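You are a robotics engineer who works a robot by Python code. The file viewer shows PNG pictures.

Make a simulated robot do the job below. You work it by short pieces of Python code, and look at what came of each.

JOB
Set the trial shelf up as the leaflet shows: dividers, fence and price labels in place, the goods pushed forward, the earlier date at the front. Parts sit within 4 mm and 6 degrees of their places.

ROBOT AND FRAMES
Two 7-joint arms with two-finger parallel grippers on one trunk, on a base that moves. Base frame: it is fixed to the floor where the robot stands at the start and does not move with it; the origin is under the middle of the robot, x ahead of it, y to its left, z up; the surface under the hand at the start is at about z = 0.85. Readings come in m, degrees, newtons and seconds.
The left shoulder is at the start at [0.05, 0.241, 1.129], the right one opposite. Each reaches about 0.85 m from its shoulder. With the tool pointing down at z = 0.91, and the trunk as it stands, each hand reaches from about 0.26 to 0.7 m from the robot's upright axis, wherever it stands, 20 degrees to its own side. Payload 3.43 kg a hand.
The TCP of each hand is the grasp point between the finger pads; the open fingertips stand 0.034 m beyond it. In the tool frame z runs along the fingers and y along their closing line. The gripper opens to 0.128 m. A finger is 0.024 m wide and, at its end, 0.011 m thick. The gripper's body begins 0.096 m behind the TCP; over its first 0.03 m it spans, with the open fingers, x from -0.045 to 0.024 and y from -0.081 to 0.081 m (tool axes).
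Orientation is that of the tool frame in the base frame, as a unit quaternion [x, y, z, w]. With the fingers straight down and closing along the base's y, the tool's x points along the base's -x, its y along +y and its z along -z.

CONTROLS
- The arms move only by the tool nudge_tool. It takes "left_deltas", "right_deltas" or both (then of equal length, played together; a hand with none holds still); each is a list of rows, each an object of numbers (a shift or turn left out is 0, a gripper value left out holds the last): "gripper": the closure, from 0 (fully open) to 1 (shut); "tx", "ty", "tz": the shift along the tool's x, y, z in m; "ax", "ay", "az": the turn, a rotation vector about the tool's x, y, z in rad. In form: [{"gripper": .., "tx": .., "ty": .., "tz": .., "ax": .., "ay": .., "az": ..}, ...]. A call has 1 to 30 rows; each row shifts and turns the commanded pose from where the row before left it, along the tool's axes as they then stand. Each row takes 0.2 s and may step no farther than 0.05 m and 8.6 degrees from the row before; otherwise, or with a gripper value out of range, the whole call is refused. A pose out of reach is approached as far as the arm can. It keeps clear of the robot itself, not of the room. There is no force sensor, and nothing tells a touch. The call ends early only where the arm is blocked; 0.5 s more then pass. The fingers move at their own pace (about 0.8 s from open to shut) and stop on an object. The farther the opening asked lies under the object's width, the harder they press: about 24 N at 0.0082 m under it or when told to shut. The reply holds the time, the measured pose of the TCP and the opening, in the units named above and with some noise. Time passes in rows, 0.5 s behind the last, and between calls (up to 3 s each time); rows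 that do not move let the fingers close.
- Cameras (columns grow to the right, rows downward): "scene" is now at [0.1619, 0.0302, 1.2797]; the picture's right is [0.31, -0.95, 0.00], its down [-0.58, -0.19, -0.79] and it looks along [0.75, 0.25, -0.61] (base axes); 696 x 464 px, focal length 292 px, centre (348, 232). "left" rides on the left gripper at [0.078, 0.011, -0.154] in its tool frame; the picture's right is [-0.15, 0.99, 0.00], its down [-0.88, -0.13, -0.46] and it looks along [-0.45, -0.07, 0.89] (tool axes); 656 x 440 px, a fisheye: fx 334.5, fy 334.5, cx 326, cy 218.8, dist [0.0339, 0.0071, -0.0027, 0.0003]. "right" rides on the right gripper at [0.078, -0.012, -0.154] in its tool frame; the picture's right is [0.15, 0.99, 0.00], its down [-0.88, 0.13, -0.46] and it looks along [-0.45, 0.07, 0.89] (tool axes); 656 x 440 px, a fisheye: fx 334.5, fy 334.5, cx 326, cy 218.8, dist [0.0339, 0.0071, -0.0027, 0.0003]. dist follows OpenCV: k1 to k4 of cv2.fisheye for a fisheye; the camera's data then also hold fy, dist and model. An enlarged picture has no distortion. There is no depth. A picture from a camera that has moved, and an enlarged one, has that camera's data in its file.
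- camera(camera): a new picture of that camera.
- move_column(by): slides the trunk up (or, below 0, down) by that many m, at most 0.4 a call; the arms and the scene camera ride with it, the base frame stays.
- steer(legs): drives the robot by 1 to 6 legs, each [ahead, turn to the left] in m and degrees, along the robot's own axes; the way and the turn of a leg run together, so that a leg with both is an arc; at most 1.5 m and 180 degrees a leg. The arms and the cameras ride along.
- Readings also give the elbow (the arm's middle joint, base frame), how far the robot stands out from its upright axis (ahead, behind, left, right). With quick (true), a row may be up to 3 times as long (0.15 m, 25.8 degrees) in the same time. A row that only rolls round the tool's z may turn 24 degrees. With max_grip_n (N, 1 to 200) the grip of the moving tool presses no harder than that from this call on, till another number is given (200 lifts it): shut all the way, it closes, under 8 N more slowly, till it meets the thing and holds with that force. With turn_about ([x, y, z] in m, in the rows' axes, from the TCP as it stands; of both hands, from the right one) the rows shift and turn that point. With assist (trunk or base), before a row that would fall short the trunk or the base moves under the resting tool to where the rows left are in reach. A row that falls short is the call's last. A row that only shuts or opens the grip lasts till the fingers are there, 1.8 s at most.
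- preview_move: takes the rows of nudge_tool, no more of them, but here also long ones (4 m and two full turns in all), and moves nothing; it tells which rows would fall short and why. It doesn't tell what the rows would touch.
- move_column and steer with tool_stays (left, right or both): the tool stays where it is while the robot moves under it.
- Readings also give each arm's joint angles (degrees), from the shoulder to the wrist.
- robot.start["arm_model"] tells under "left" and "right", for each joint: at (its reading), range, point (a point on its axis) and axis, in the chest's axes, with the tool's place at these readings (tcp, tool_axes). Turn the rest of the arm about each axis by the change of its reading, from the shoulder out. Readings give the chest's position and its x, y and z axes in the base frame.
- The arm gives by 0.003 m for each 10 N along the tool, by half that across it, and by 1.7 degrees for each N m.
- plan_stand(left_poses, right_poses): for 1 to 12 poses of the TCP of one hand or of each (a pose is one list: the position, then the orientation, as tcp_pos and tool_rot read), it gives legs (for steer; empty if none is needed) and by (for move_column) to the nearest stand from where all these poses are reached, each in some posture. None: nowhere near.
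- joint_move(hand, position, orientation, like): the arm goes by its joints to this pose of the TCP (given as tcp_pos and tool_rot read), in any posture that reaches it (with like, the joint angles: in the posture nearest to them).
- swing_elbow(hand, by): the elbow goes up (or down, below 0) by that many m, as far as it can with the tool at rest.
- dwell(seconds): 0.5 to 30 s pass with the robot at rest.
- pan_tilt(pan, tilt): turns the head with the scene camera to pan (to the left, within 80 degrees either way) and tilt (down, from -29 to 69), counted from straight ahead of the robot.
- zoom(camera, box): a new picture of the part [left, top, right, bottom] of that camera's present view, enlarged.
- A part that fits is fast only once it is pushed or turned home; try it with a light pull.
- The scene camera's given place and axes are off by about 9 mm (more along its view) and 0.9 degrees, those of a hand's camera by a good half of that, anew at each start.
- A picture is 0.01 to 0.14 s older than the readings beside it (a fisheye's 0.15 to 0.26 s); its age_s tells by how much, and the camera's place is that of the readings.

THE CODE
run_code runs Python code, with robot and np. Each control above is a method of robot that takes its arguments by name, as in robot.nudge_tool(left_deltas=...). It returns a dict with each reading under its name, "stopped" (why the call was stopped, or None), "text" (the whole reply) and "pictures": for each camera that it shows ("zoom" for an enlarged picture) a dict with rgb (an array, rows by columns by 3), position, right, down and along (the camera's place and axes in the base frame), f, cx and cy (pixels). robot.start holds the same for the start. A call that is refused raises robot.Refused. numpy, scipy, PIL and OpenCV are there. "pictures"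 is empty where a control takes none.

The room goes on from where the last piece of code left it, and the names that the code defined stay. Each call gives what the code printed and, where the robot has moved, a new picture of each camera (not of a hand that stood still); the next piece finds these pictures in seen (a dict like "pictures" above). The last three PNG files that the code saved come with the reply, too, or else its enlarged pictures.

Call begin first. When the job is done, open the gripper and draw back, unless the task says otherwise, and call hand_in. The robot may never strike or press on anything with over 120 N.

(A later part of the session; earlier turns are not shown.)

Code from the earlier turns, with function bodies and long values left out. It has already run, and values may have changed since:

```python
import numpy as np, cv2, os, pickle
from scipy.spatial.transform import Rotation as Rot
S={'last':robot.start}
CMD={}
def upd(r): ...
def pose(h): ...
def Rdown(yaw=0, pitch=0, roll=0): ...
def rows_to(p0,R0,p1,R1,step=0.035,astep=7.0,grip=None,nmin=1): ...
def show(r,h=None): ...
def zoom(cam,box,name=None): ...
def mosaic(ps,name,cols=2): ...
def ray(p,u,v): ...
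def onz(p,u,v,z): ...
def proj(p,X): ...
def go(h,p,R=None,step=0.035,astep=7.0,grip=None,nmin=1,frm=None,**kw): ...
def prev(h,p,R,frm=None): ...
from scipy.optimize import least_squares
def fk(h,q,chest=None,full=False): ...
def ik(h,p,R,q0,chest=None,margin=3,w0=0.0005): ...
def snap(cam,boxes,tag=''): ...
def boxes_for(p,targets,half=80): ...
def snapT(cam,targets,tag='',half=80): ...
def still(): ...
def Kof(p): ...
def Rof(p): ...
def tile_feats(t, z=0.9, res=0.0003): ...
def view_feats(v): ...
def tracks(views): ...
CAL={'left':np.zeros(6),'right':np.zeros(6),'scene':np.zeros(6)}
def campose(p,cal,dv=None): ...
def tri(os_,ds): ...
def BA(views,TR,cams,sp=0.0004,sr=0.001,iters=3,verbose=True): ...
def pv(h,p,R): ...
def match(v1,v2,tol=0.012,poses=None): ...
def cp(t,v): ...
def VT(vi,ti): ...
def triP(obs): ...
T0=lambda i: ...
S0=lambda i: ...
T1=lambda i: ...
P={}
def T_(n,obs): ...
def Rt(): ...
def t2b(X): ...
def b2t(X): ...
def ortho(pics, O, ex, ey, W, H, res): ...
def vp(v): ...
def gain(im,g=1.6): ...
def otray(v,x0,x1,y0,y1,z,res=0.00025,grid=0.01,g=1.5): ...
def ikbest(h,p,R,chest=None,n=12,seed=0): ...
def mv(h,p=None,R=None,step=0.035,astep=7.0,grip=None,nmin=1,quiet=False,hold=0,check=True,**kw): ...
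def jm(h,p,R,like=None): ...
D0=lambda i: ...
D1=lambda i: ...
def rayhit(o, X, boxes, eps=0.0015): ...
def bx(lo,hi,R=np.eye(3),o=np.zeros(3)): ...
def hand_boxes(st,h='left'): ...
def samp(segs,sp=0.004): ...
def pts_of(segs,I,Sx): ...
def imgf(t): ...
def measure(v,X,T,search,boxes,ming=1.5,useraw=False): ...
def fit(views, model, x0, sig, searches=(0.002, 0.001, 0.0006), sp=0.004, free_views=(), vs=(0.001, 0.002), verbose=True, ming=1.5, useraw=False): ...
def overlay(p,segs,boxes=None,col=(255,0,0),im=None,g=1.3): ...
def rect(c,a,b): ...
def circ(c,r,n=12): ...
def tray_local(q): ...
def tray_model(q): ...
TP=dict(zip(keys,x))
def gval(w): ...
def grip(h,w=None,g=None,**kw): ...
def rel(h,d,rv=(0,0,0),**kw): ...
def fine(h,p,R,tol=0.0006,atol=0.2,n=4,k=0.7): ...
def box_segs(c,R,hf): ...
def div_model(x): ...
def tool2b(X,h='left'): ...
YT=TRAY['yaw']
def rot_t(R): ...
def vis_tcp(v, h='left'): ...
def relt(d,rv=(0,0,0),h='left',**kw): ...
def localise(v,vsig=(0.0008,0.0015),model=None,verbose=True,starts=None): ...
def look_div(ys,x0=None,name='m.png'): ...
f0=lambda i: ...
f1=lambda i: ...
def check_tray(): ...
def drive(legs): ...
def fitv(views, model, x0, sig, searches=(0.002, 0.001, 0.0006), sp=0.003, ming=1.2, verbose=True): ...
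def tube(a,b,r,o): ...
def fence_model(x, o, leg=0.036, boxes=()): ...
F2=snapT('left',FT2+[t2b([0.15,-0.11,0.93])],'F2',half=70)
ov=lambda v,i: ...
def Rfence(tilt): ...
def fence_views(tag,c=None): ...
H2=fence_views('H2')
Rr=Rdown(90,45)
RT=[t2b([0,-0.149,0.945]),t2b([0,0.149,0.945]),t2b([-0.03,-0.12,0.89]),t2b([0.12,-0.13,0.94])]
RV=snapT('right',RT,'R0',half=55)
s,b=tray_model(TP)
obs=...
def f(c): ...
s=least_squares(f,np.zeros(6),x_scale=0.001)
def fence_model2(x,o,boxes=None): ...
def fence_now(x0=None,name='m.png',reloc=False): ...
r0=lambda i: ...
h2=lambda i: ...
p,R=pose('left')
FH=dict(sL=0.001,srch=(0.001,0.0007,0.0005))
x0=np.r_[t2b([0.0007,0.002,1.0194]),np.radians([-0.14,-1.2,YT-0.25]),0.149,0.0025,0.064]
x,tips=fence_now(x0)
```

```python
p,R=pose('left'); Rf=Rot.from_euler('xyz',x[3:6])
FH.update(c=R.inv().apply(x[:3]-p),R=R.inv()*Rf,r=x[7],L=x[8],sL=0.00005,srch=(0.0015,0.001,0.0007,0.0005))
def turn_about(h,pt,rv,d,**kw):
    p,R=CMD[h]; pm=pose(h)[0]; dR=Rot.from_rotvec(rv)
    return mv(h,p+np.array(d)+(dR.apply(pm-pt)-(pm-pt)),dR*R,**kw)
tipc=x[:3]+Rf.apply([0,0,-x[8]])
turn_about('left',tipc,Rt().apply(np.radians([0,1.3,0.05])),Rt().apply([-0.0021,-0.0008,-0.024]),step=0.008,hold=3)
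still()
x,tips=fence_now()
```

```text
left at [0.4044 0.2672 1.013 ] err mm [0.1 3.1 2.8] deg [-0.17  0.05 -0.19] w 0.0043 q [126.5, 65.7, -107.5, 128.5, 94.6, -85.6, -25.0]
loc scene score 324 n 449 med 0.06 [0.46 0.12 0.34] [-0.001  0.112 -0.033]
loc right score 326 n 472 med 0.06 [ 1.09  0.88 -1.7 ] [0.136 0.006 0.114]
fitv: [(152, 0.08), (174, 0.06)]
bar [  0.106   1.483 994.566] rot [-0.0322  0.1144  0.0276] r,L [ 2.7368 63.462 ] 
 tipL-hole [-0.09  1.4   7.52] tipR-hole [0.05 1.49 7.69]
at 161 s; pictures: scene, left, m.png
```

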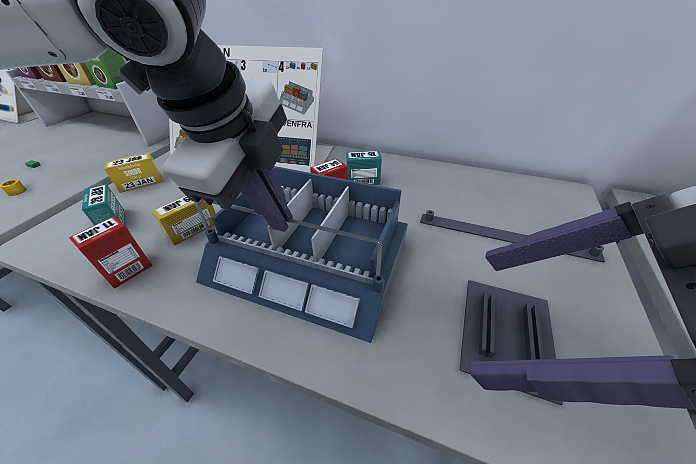

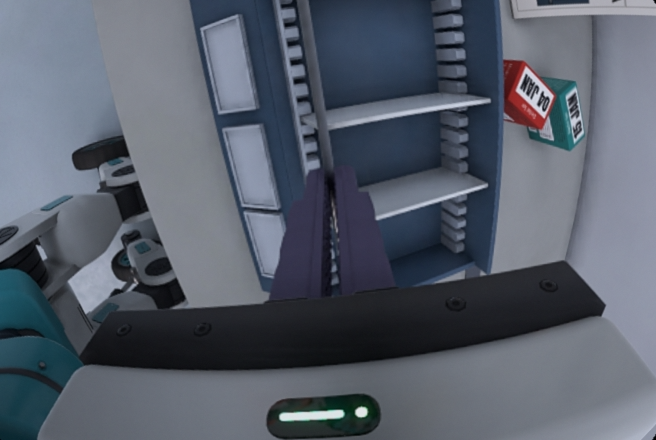

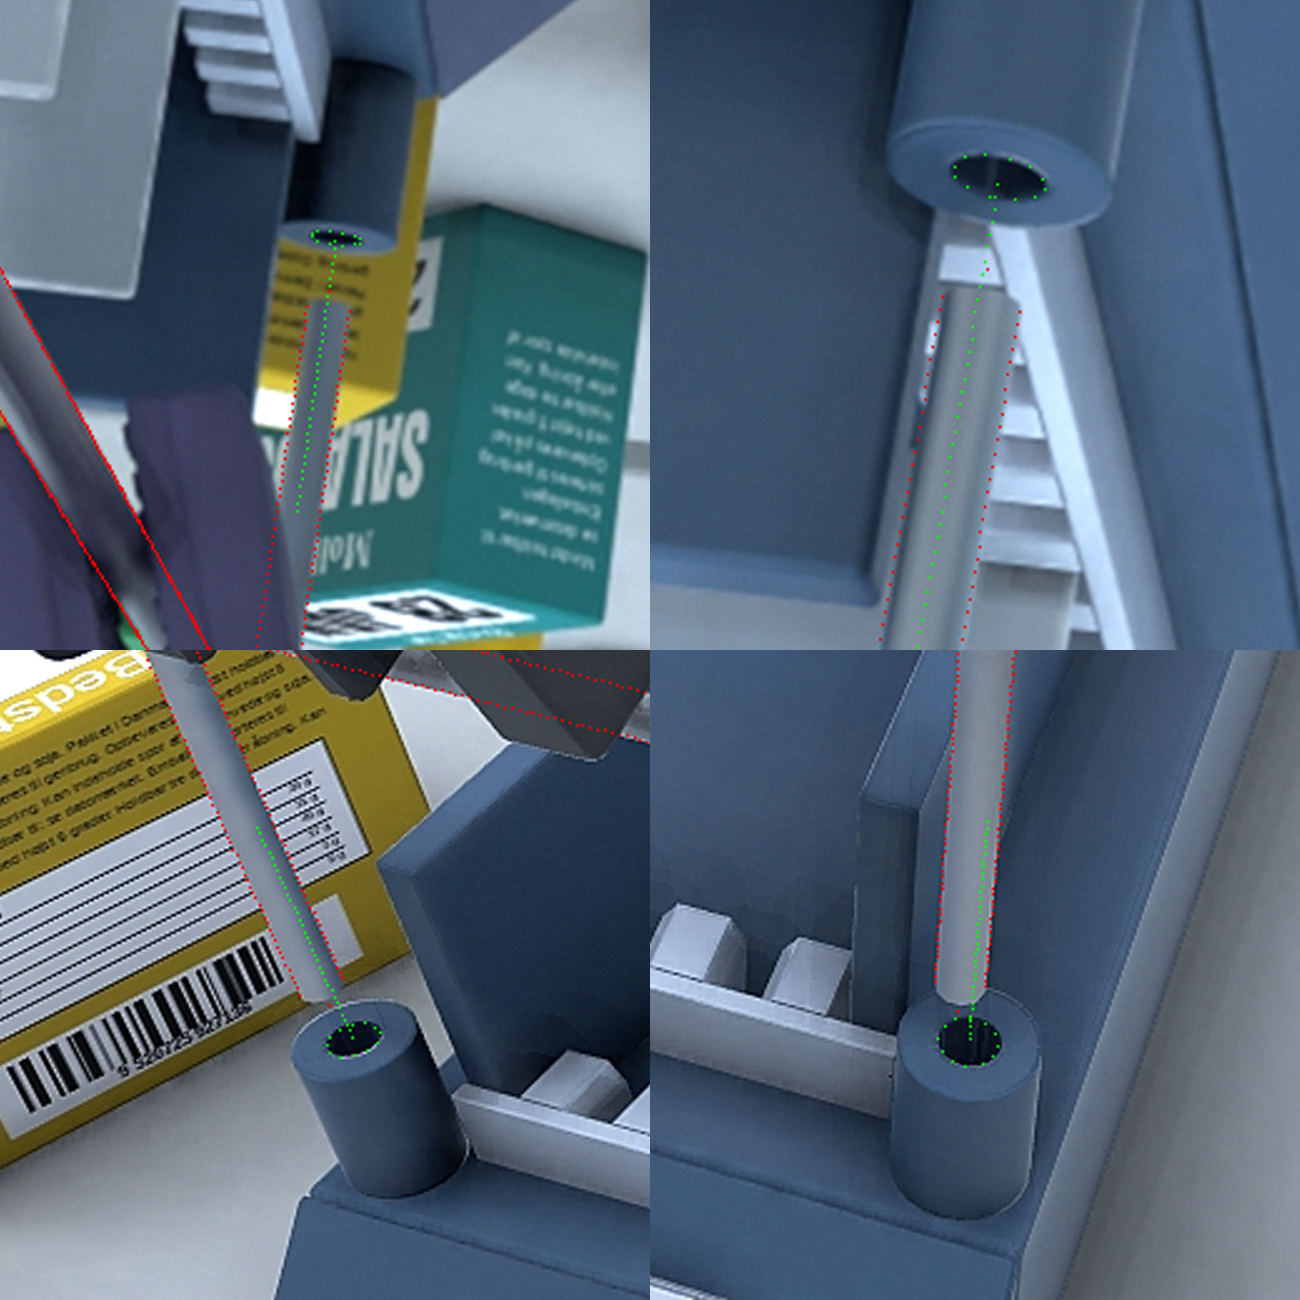

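```python
def column(by):
    p0=pose('left')[0]; c0=S['last']['chest position'][2]
    r=upd(robot.move_column(by=by)); still()
    for h in CMD: CMD[h]=(CMD[h][0]+[0,0,by],CMD[h][1])
    print('column',r['stopped'],'dTCP(tray)',Rt().inv().apply(pose('left')[0]-p0)*1000,'chest dz',(S['last']['chest position'][2]-c0)*1000,S['last']['left_joint angles'])
print(S['last']['left_joint angles'])
column(-0.003)
x,tips=fence_now()
```

```text
[126.5, 65.7, -107.4, 128.5, 94.6, -85.6, -25.1]
column None dTCP(tray) [-0.3356  1.0234 -3.7   ] chest dz 0.0 [126.1, 65.8, -107.6, 128.7, 94.1, -85.3, -24.9]
loc scene score 319 n 444 med 0.06 [0.63 0.12 0.41] [-0.003  0.134 -0.027]
loc right score 319 n 465 med 0.07 [ 1.25 -0.01 -0.17] [0.16  0.049 0.032]
fitv: [(152, 0.07), (174, 0.06)]
bar [  0.4925   1.5459 991.2711] rot [-0.1008  0.3745  0.0018] r,L [ 2.7418 63.4938] 
 tipL-hole [0.07 1.38 4.02] tipR-hole [0.08 1.48 4.54]
at 163 s; pictures: scene, right, left, m.png
```

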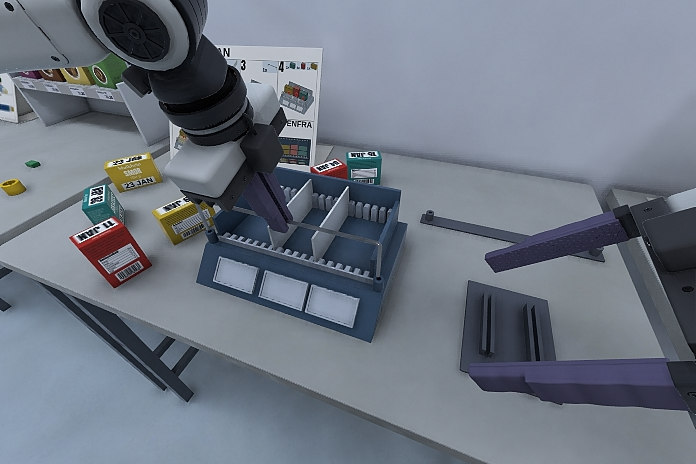

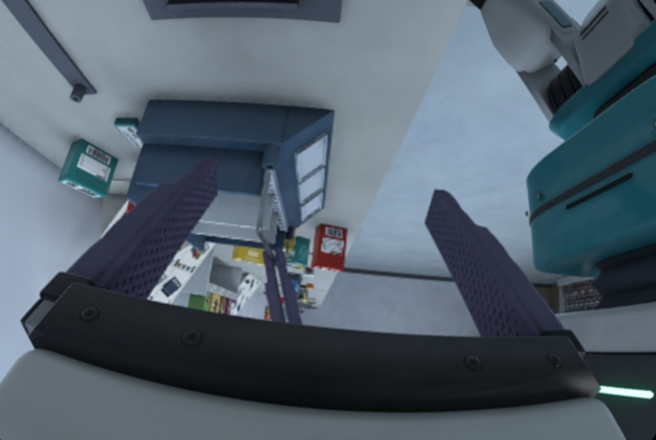

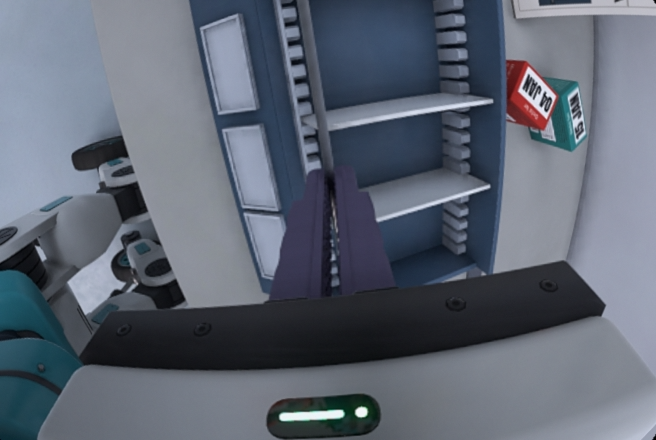

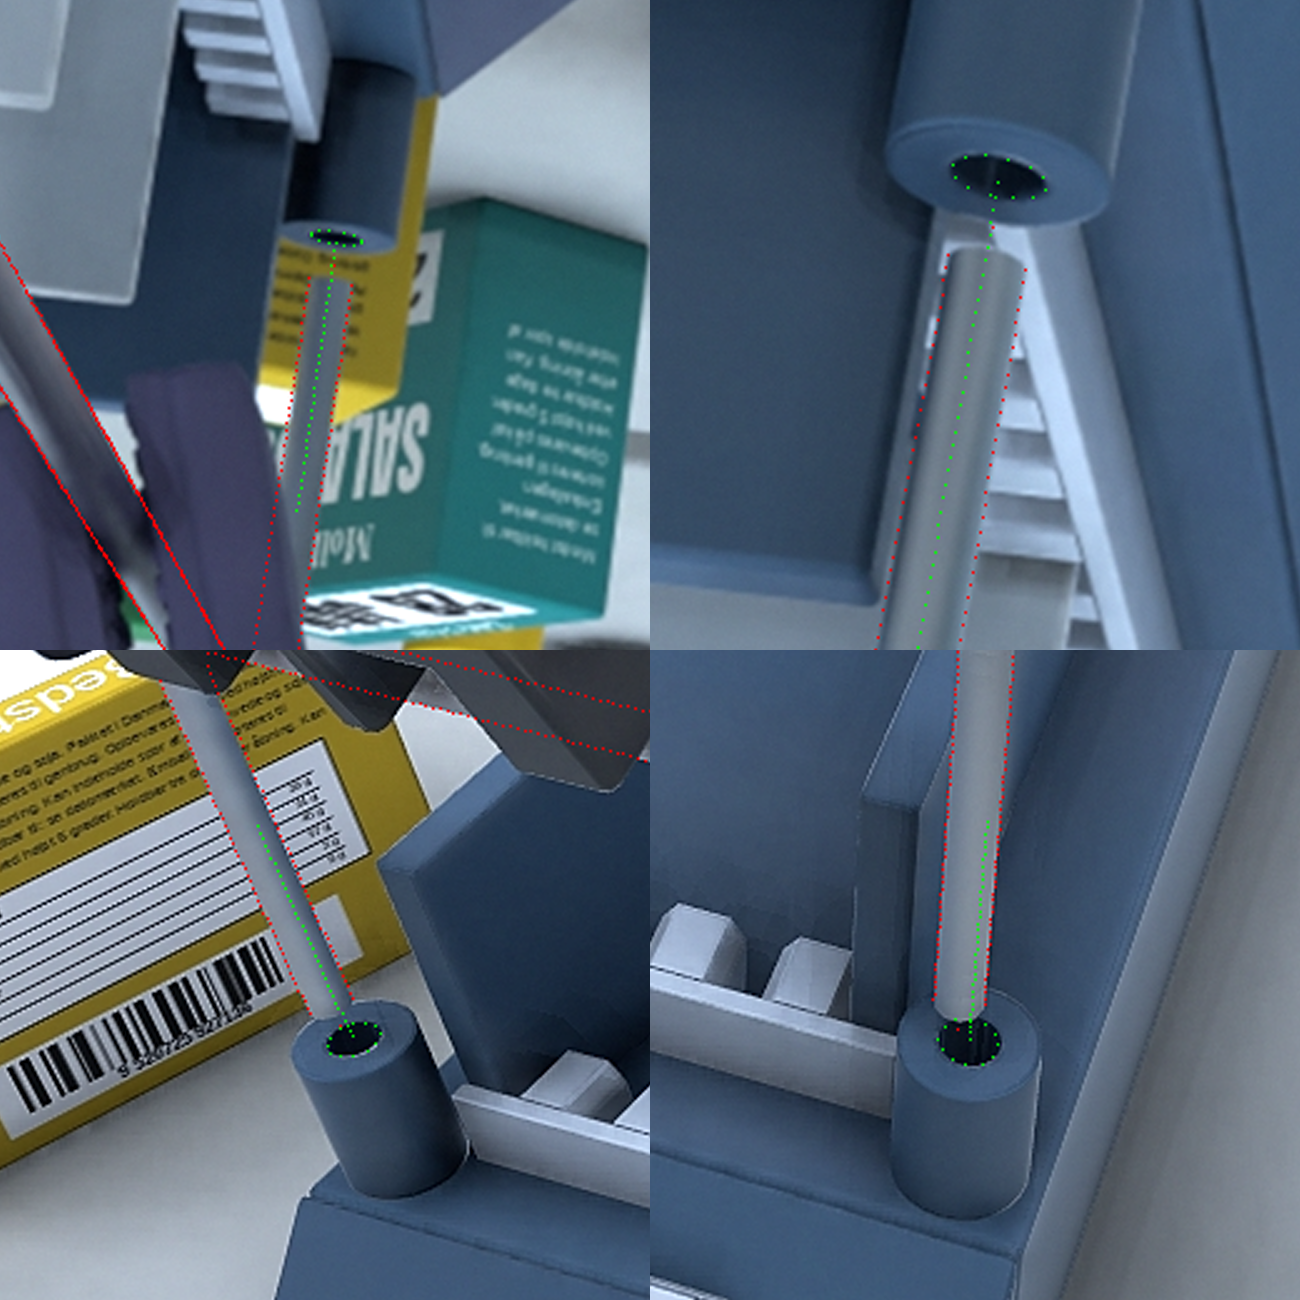

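```python
FH['L']=0.0622
relt([0,-1.4,-3.3],hold=3); still()
x,tips=fence_now()
```

```text
left at [0.4047 0.2652 1.0063] err mm [0.3 2.5 2.4] deg [-0.17  0.05 -0.19] w 0.0043 q [125.7, 65.6, -107.8, 129.0, 93.7, -85.0, -24.5]
loc scene score 320 n 442 med 0.06 [0.38 0.18 0.4 ] [-0.015  0.102 -0.03 ]
loc right score 330 n 460 med 0.05 [ 0.83 -0.38 -0.13] [ 0.165  0.033 -0.012]
fitv: [(147, 0.07), (175, 0.05)]
bar [  0.0112  -0.0182 988.5545] rot [-0.0614  0.1286 -0.0101] r,L [ 2.7395 62.1998] 
 tipL-hole [-0.1  -0.13  2.7 ] tipR-hole [-0.15 -0.04  3.01]
at 164 s; pictures: scene, left, m.png
```

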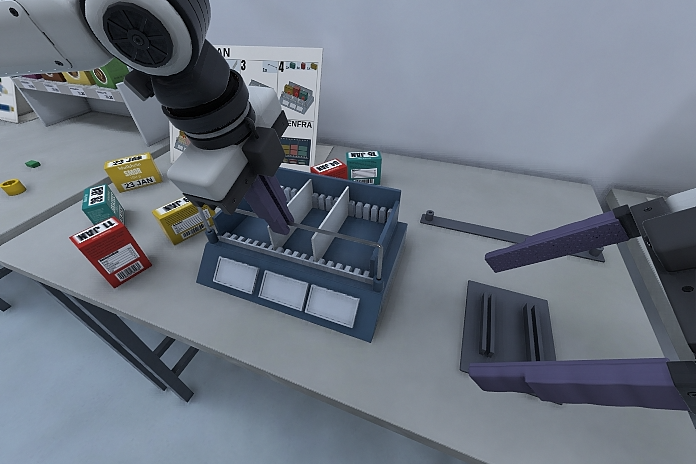

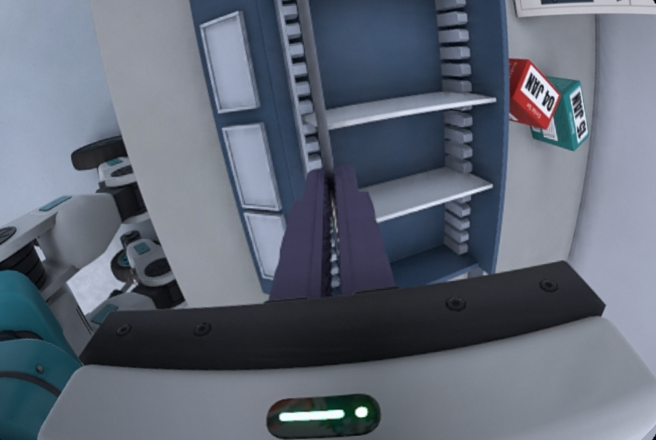

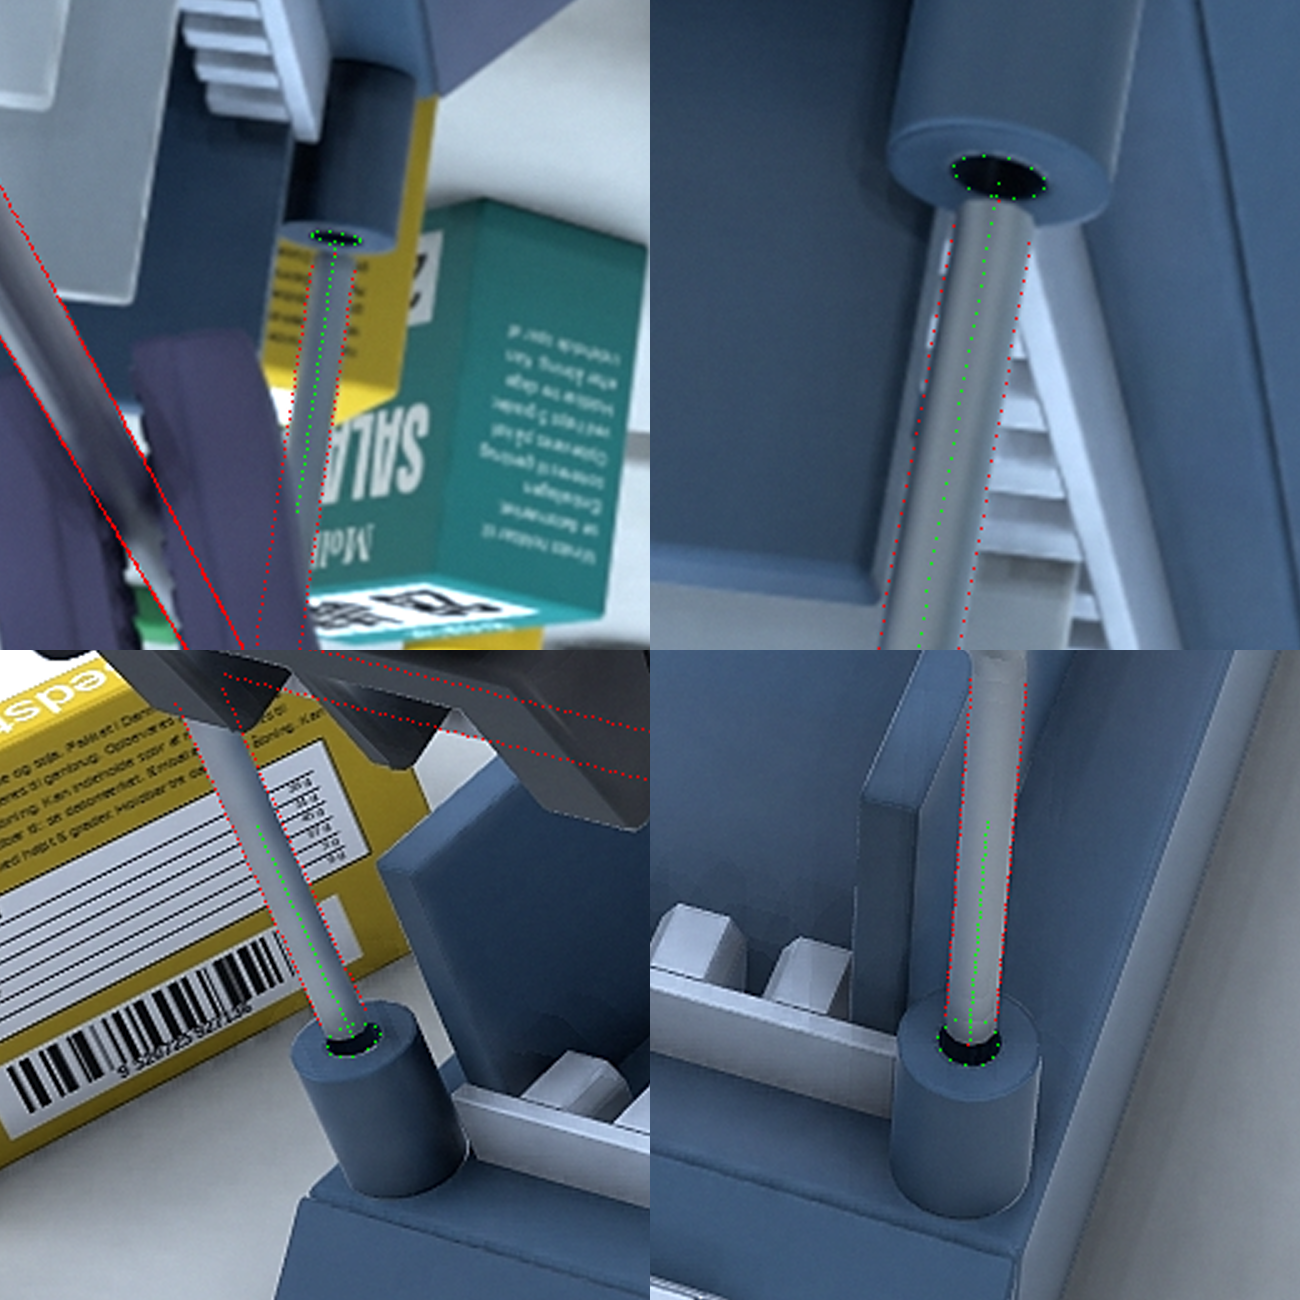

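```python
relt([0.1,0.05,-6],step=0.002,hold=3); still()
x,tips=fence_now()
```

```text
left at [0.4041 0.2653 1.0014] err mm [-0.4  2.5  3.5] deg [-0.17  0.05 -0.19] w 0.0043 q [125.0, 65.8, -108.1, 129.3, 92.8, -84.4, -24.2]
loc scene score 326 n 451 med 0.06 [0.56 0.   0.27] [ 0.012  0.115 -0.02 ]
loc right score 347 n 485 med 0.06 [ 1.24 -0.18 -0.42] [0.185 0.039 0.033]
fitv: [(143, 0.07), (171, 0.06)]
bar [  0.119   -0.1806 983.2917] rot [-0.0241  0.1396  0.0677] r,L [ 2.7335 62.2   ] 
 tipL-hole [-0.21 -0.26 -2.47] tipR-hole [ 0.14 -0.15 -2.35]
at 166 s; pictures: scene, left, m.png
```

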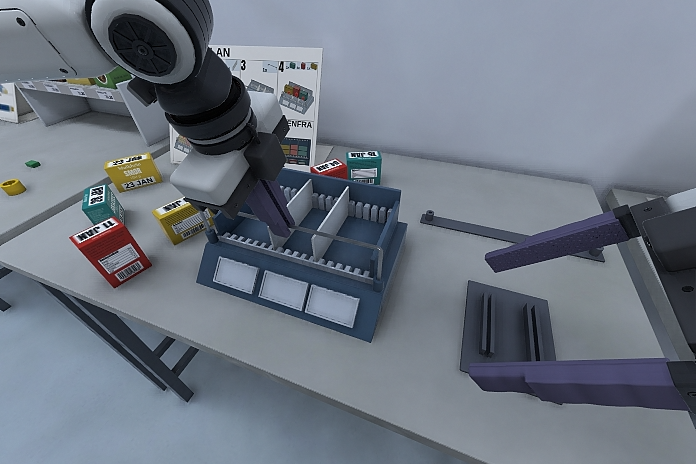

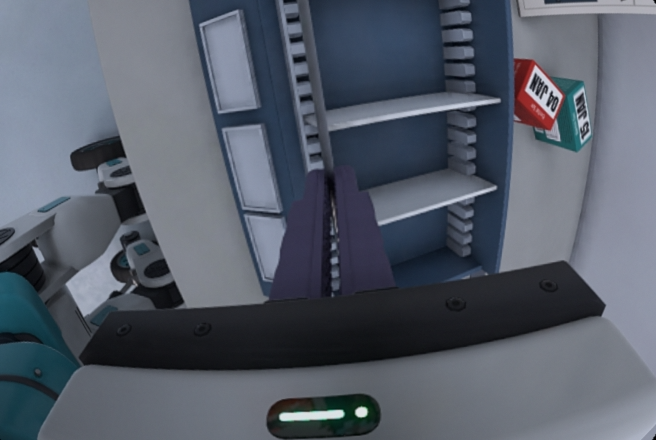

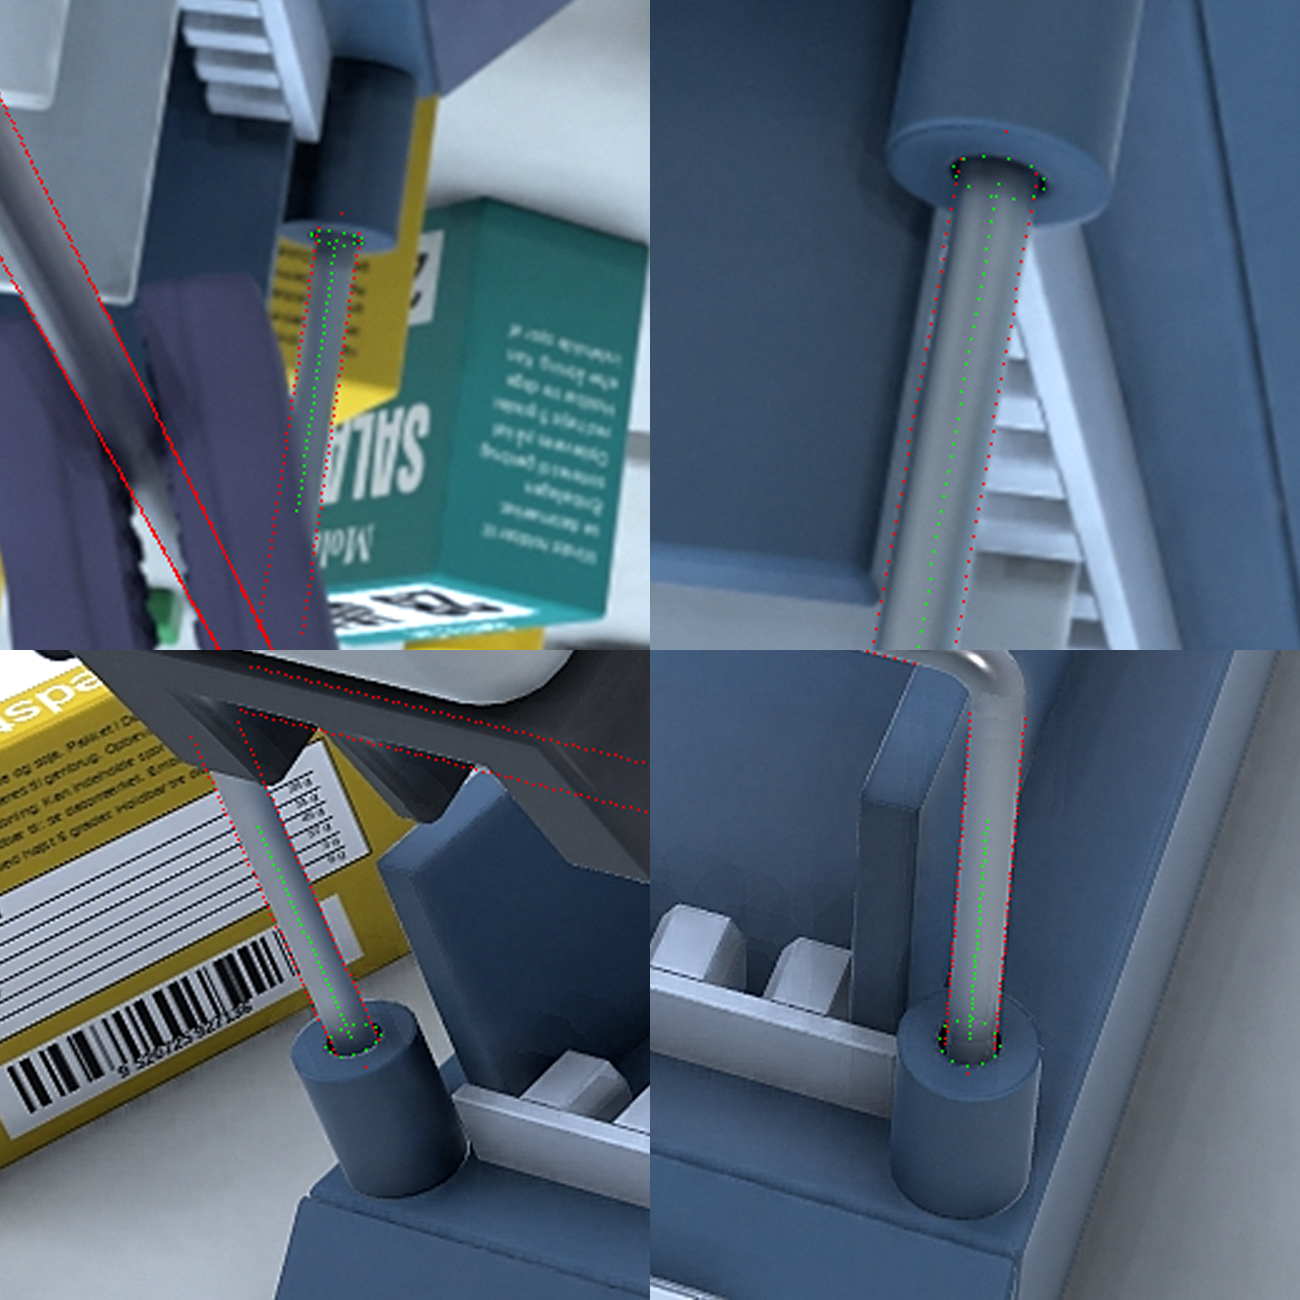

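```python
e0=(pose('left')[0]-CMD['left'][0])[2]
for i in range(9):
    relt([0,0.03,-3],step=0.0015)
    e=(pose('left')[0]-CMD['left'][0])[2]-e0
    if e>0.0035: break
still()
x,tips=fence_now()
```

```text
left at [0.4047 0.2649 0.9983] err mm [0.2 2.1 3.4] deg [-0.17  0.05 -0.19] w 0.0043 q [124.7, 65.8, -108.2, 129.4, 92.4, -84.1, -24.1]
left at [0.4047 0.2647 0.995 ] err mm [0.2 1.9 3.1] deg [-0.17  0.05 -0.19] w 0.0043 q [124.2, 66.1, -108.5, 129.8, 91.8, -83.8, -23.9]
left at [0.4051 0.265  0.9922] err mm [0.6 2.1 3.3] deg [-0.19  0.22 -0.11] w 0.0043 q [123.9, 66.1, -108.6, 129.9, 91.4, -83.5, -23.8]
left at [0.4049 0.2666 0.9883] err mm [0.4 3.7 2.4] deg [-0.18  0.04 -0.11] w 0.0043 q [123.5, 66.2, -108.8, 130.0, 90.9, -83.3, -23.6]
left at [0.4042 0.2662 0.9869] err mm [-0.3  3.3  4. ] deg [-0.18  0.04 -0.11] w 0.0043 q [123.2, 66.3, -108.9, 130.4, 90.4, -83.0, -23.4]
left at [0.4049 0.2656 0.9833] err mm [0.4 2.7 3.4] deg [-0.18  0.04 -0.11] w 0.0043 q [122.8, 66.4, -109.1, 130.5, 89.9, -82.7, -23.3]
left at [0.4031 0.2651 0.9827] err mm [-1.4  2.1  5.8] deg [-0.01  0.05 -0.17] w 0.0043 q [122.5, 66.3, -109.2, 130.6, 89.5, -82.5, -23.1]
left at [0.4034 0.2651 0.9826] err mm [-1.1  2.1  8.7] deg [ 0.07 -0.36 -0.07] w 0.0043 q [122.4, 66.4, -109.2, 130.7, 89.1, -82.4, -23.0]
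loc scene score 355 n 474 med 0.06 [0.61 0.03 0.32] [ 0.009  0.116 -0.011]
loc right score 367 n 535 med 0.07 [ 0.7  -0.12 -0.01] [ 0.143  0.028 -0.035]
fitv: [(125, 0.06), (154, 0.04)]
bar [  0.111    0.1071 963.9812] rot [-0.136   0.6181 -0.0988] r,L [ 2.7535 62.2   ] 
 tipL-hole [ -0.31  -0.09 -22.07] tipR-hole [ -0.82   0.01 -21.36]
at 173 s; pictures: scene, left, m.png
```

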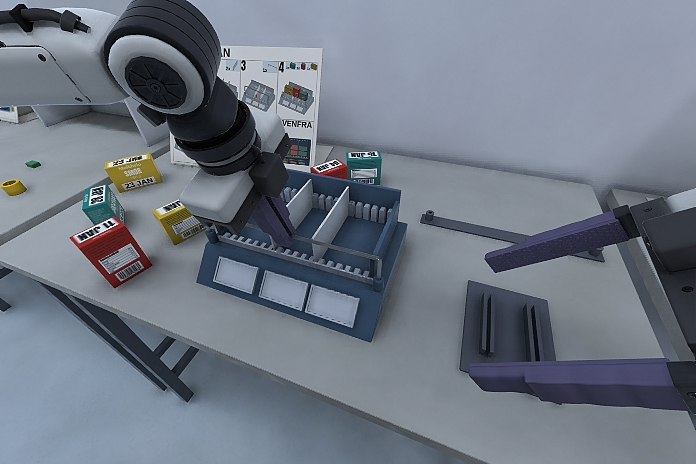

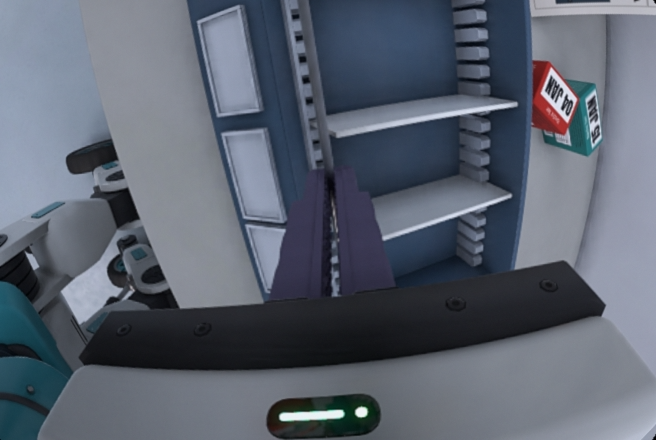

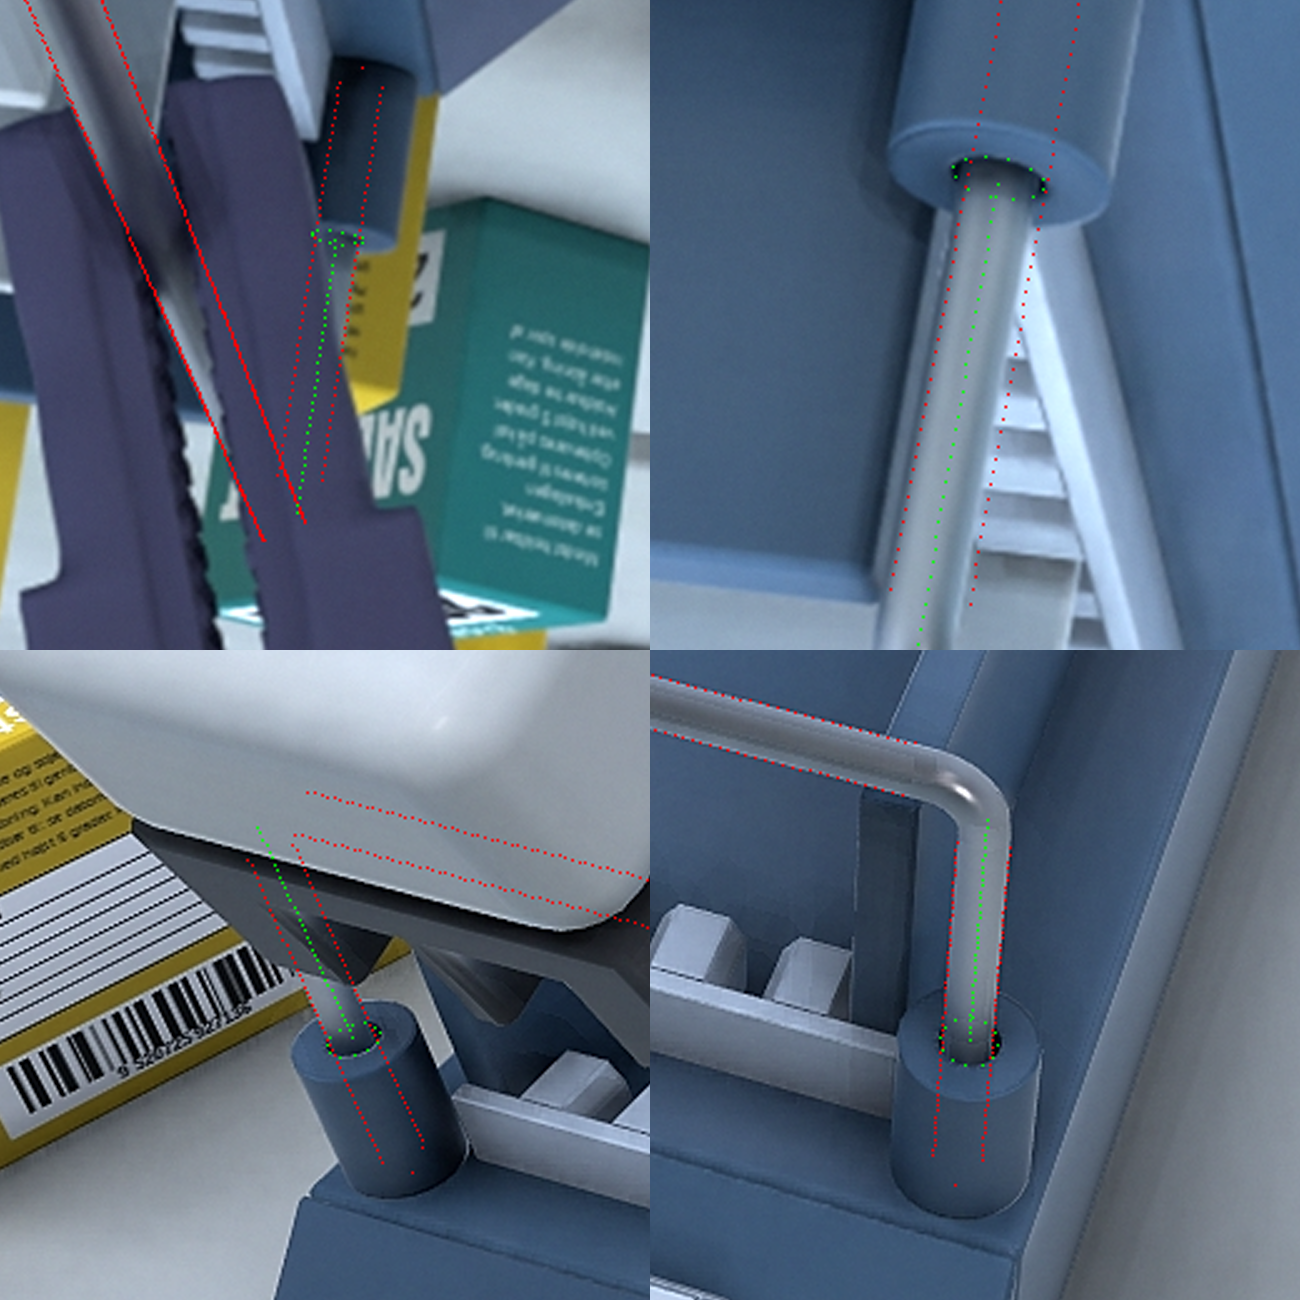

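```python
relt([0,0,4],step=0.002)
grip('left',0.024)
rel('left',-CMD['left'][1].apply([0,0,1])*0.07,step=0.015)
rel('left',[0.02,0,0.03],hold=2); still()
x,tips=fence_now(np.r_[t2b([0,0,0.9637]),0,0,np.radians(YT),0.149,0.0027,0.0622],name='f.png')
mv('right',[0.38,-0.22,1.10],Rr)
CMD['left']=(CMD['left'][0]+[0,0.002,0.0025],CMD['left'][1])
def obase(v,x0,x1,y0,y1,z,res=0.0005,g=1.3):
    W=int((y1-y0)/res);H=int((x1-x0)/res)
    im=gain(ortho(vp(v),[x1,y1,z],[0,-1,0],[-1,0,0],W,H,res),g)
    for y in np.arange(np.ceil(y0/.05),np.floor(y1/.05)+1)*.05:
        u=int((y1-y)/res); cv2.line(im,(u,0),(u,8),(255,255,0),1); cv2.putText(im,'%d'%round(y*1000),(u-12,20),0,0.4,(255,255,0),1)
    for x in np.arange(np.ceil(x0/.05),np.floor(x1/.05)+1)*.05:
        w=int((x1-x)/res); cv2.line(im,(0,w),(8,w),(255,255,0),1); cv2.putText(im,'%d'%round(x*1000),(10,w+4),0,0.4,(255,255,0),1)
    return im
mosaic([obase(2,0.25,0.60,0.47,0.82,0.918),obase(1,0.25,0.60,0.47,0.82,0.918),obase(2,0.25,0.60,0.47,0.82,0.948),obase(14,0.55,0.90,0.12,0.47,0.921)],'m.png')
mosaic([obase(14,0.55,0.90,0.12,0.47,0.948),obase(F2,0.55,0.90,0.02,0.37,0.862),obase(1,0.40,0.75,0.40,0.75,0.862),obase(2,0.40,0.75,0.40,0.75,0.862)],'m2.png')
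```

```text
left at [0.403  0.265  0.9826] err mm [-1.5  2.   4.7] deg [-0.09  0.13 -0.18] w 0.0043 q [122.4, 66.4, -109.1, 130.6, 89.6, -82.6, -23.1]
width 0.0245 None
left at [0.3837 0.2643 1.0483] err mm [1.6 2.7 4.1] deg [-0.09  0.13 -0.18] w 0.0245 q [131.6, 65.9, -103.9, 129.3, 101.2, -90.8, -24.4]
left at [0.4038 0.2638 1.0783] err mm [1.7 2.2 4.1] deg [0.04 0.14 0.01] w 0.0245 q [132.2, 62.2, -101.8, 121.9, 103.6, -93.1, -27.7]
loc scene score 458 n 610 med 0.05 [ 0.06 -0.13 -0.13] [ 0.023  0.025 -0.015]
loc right score 397 n 574 med 0.07 [ 0.82  0.09 -0.14] [ 0.155  0.026 -0.023]
fitv: [(132, 0.07), (232, 0.07)]
bar [  0.3064  -0.0036 964.2858] rot [ 0.0223 -1.3419  0.0676] r,L [ 2.7185 62.2   ] 
 tipL-hole [  1.59  -0.04 -21.34] tipR-hole [  1.94   0.08 -21.45]
right at [ 0.3825 -0.2192  1.0988] err mm [ 2.5  0.8 -1.2] deg [0.08 0.   0.  ] w 0.1278 q [83.8, 72.5, -56.8, 108.7, 132.0, -86.0, -45.6]
at 180 s; pictures: scene, right, left, f.png, m.png, m2.png
```

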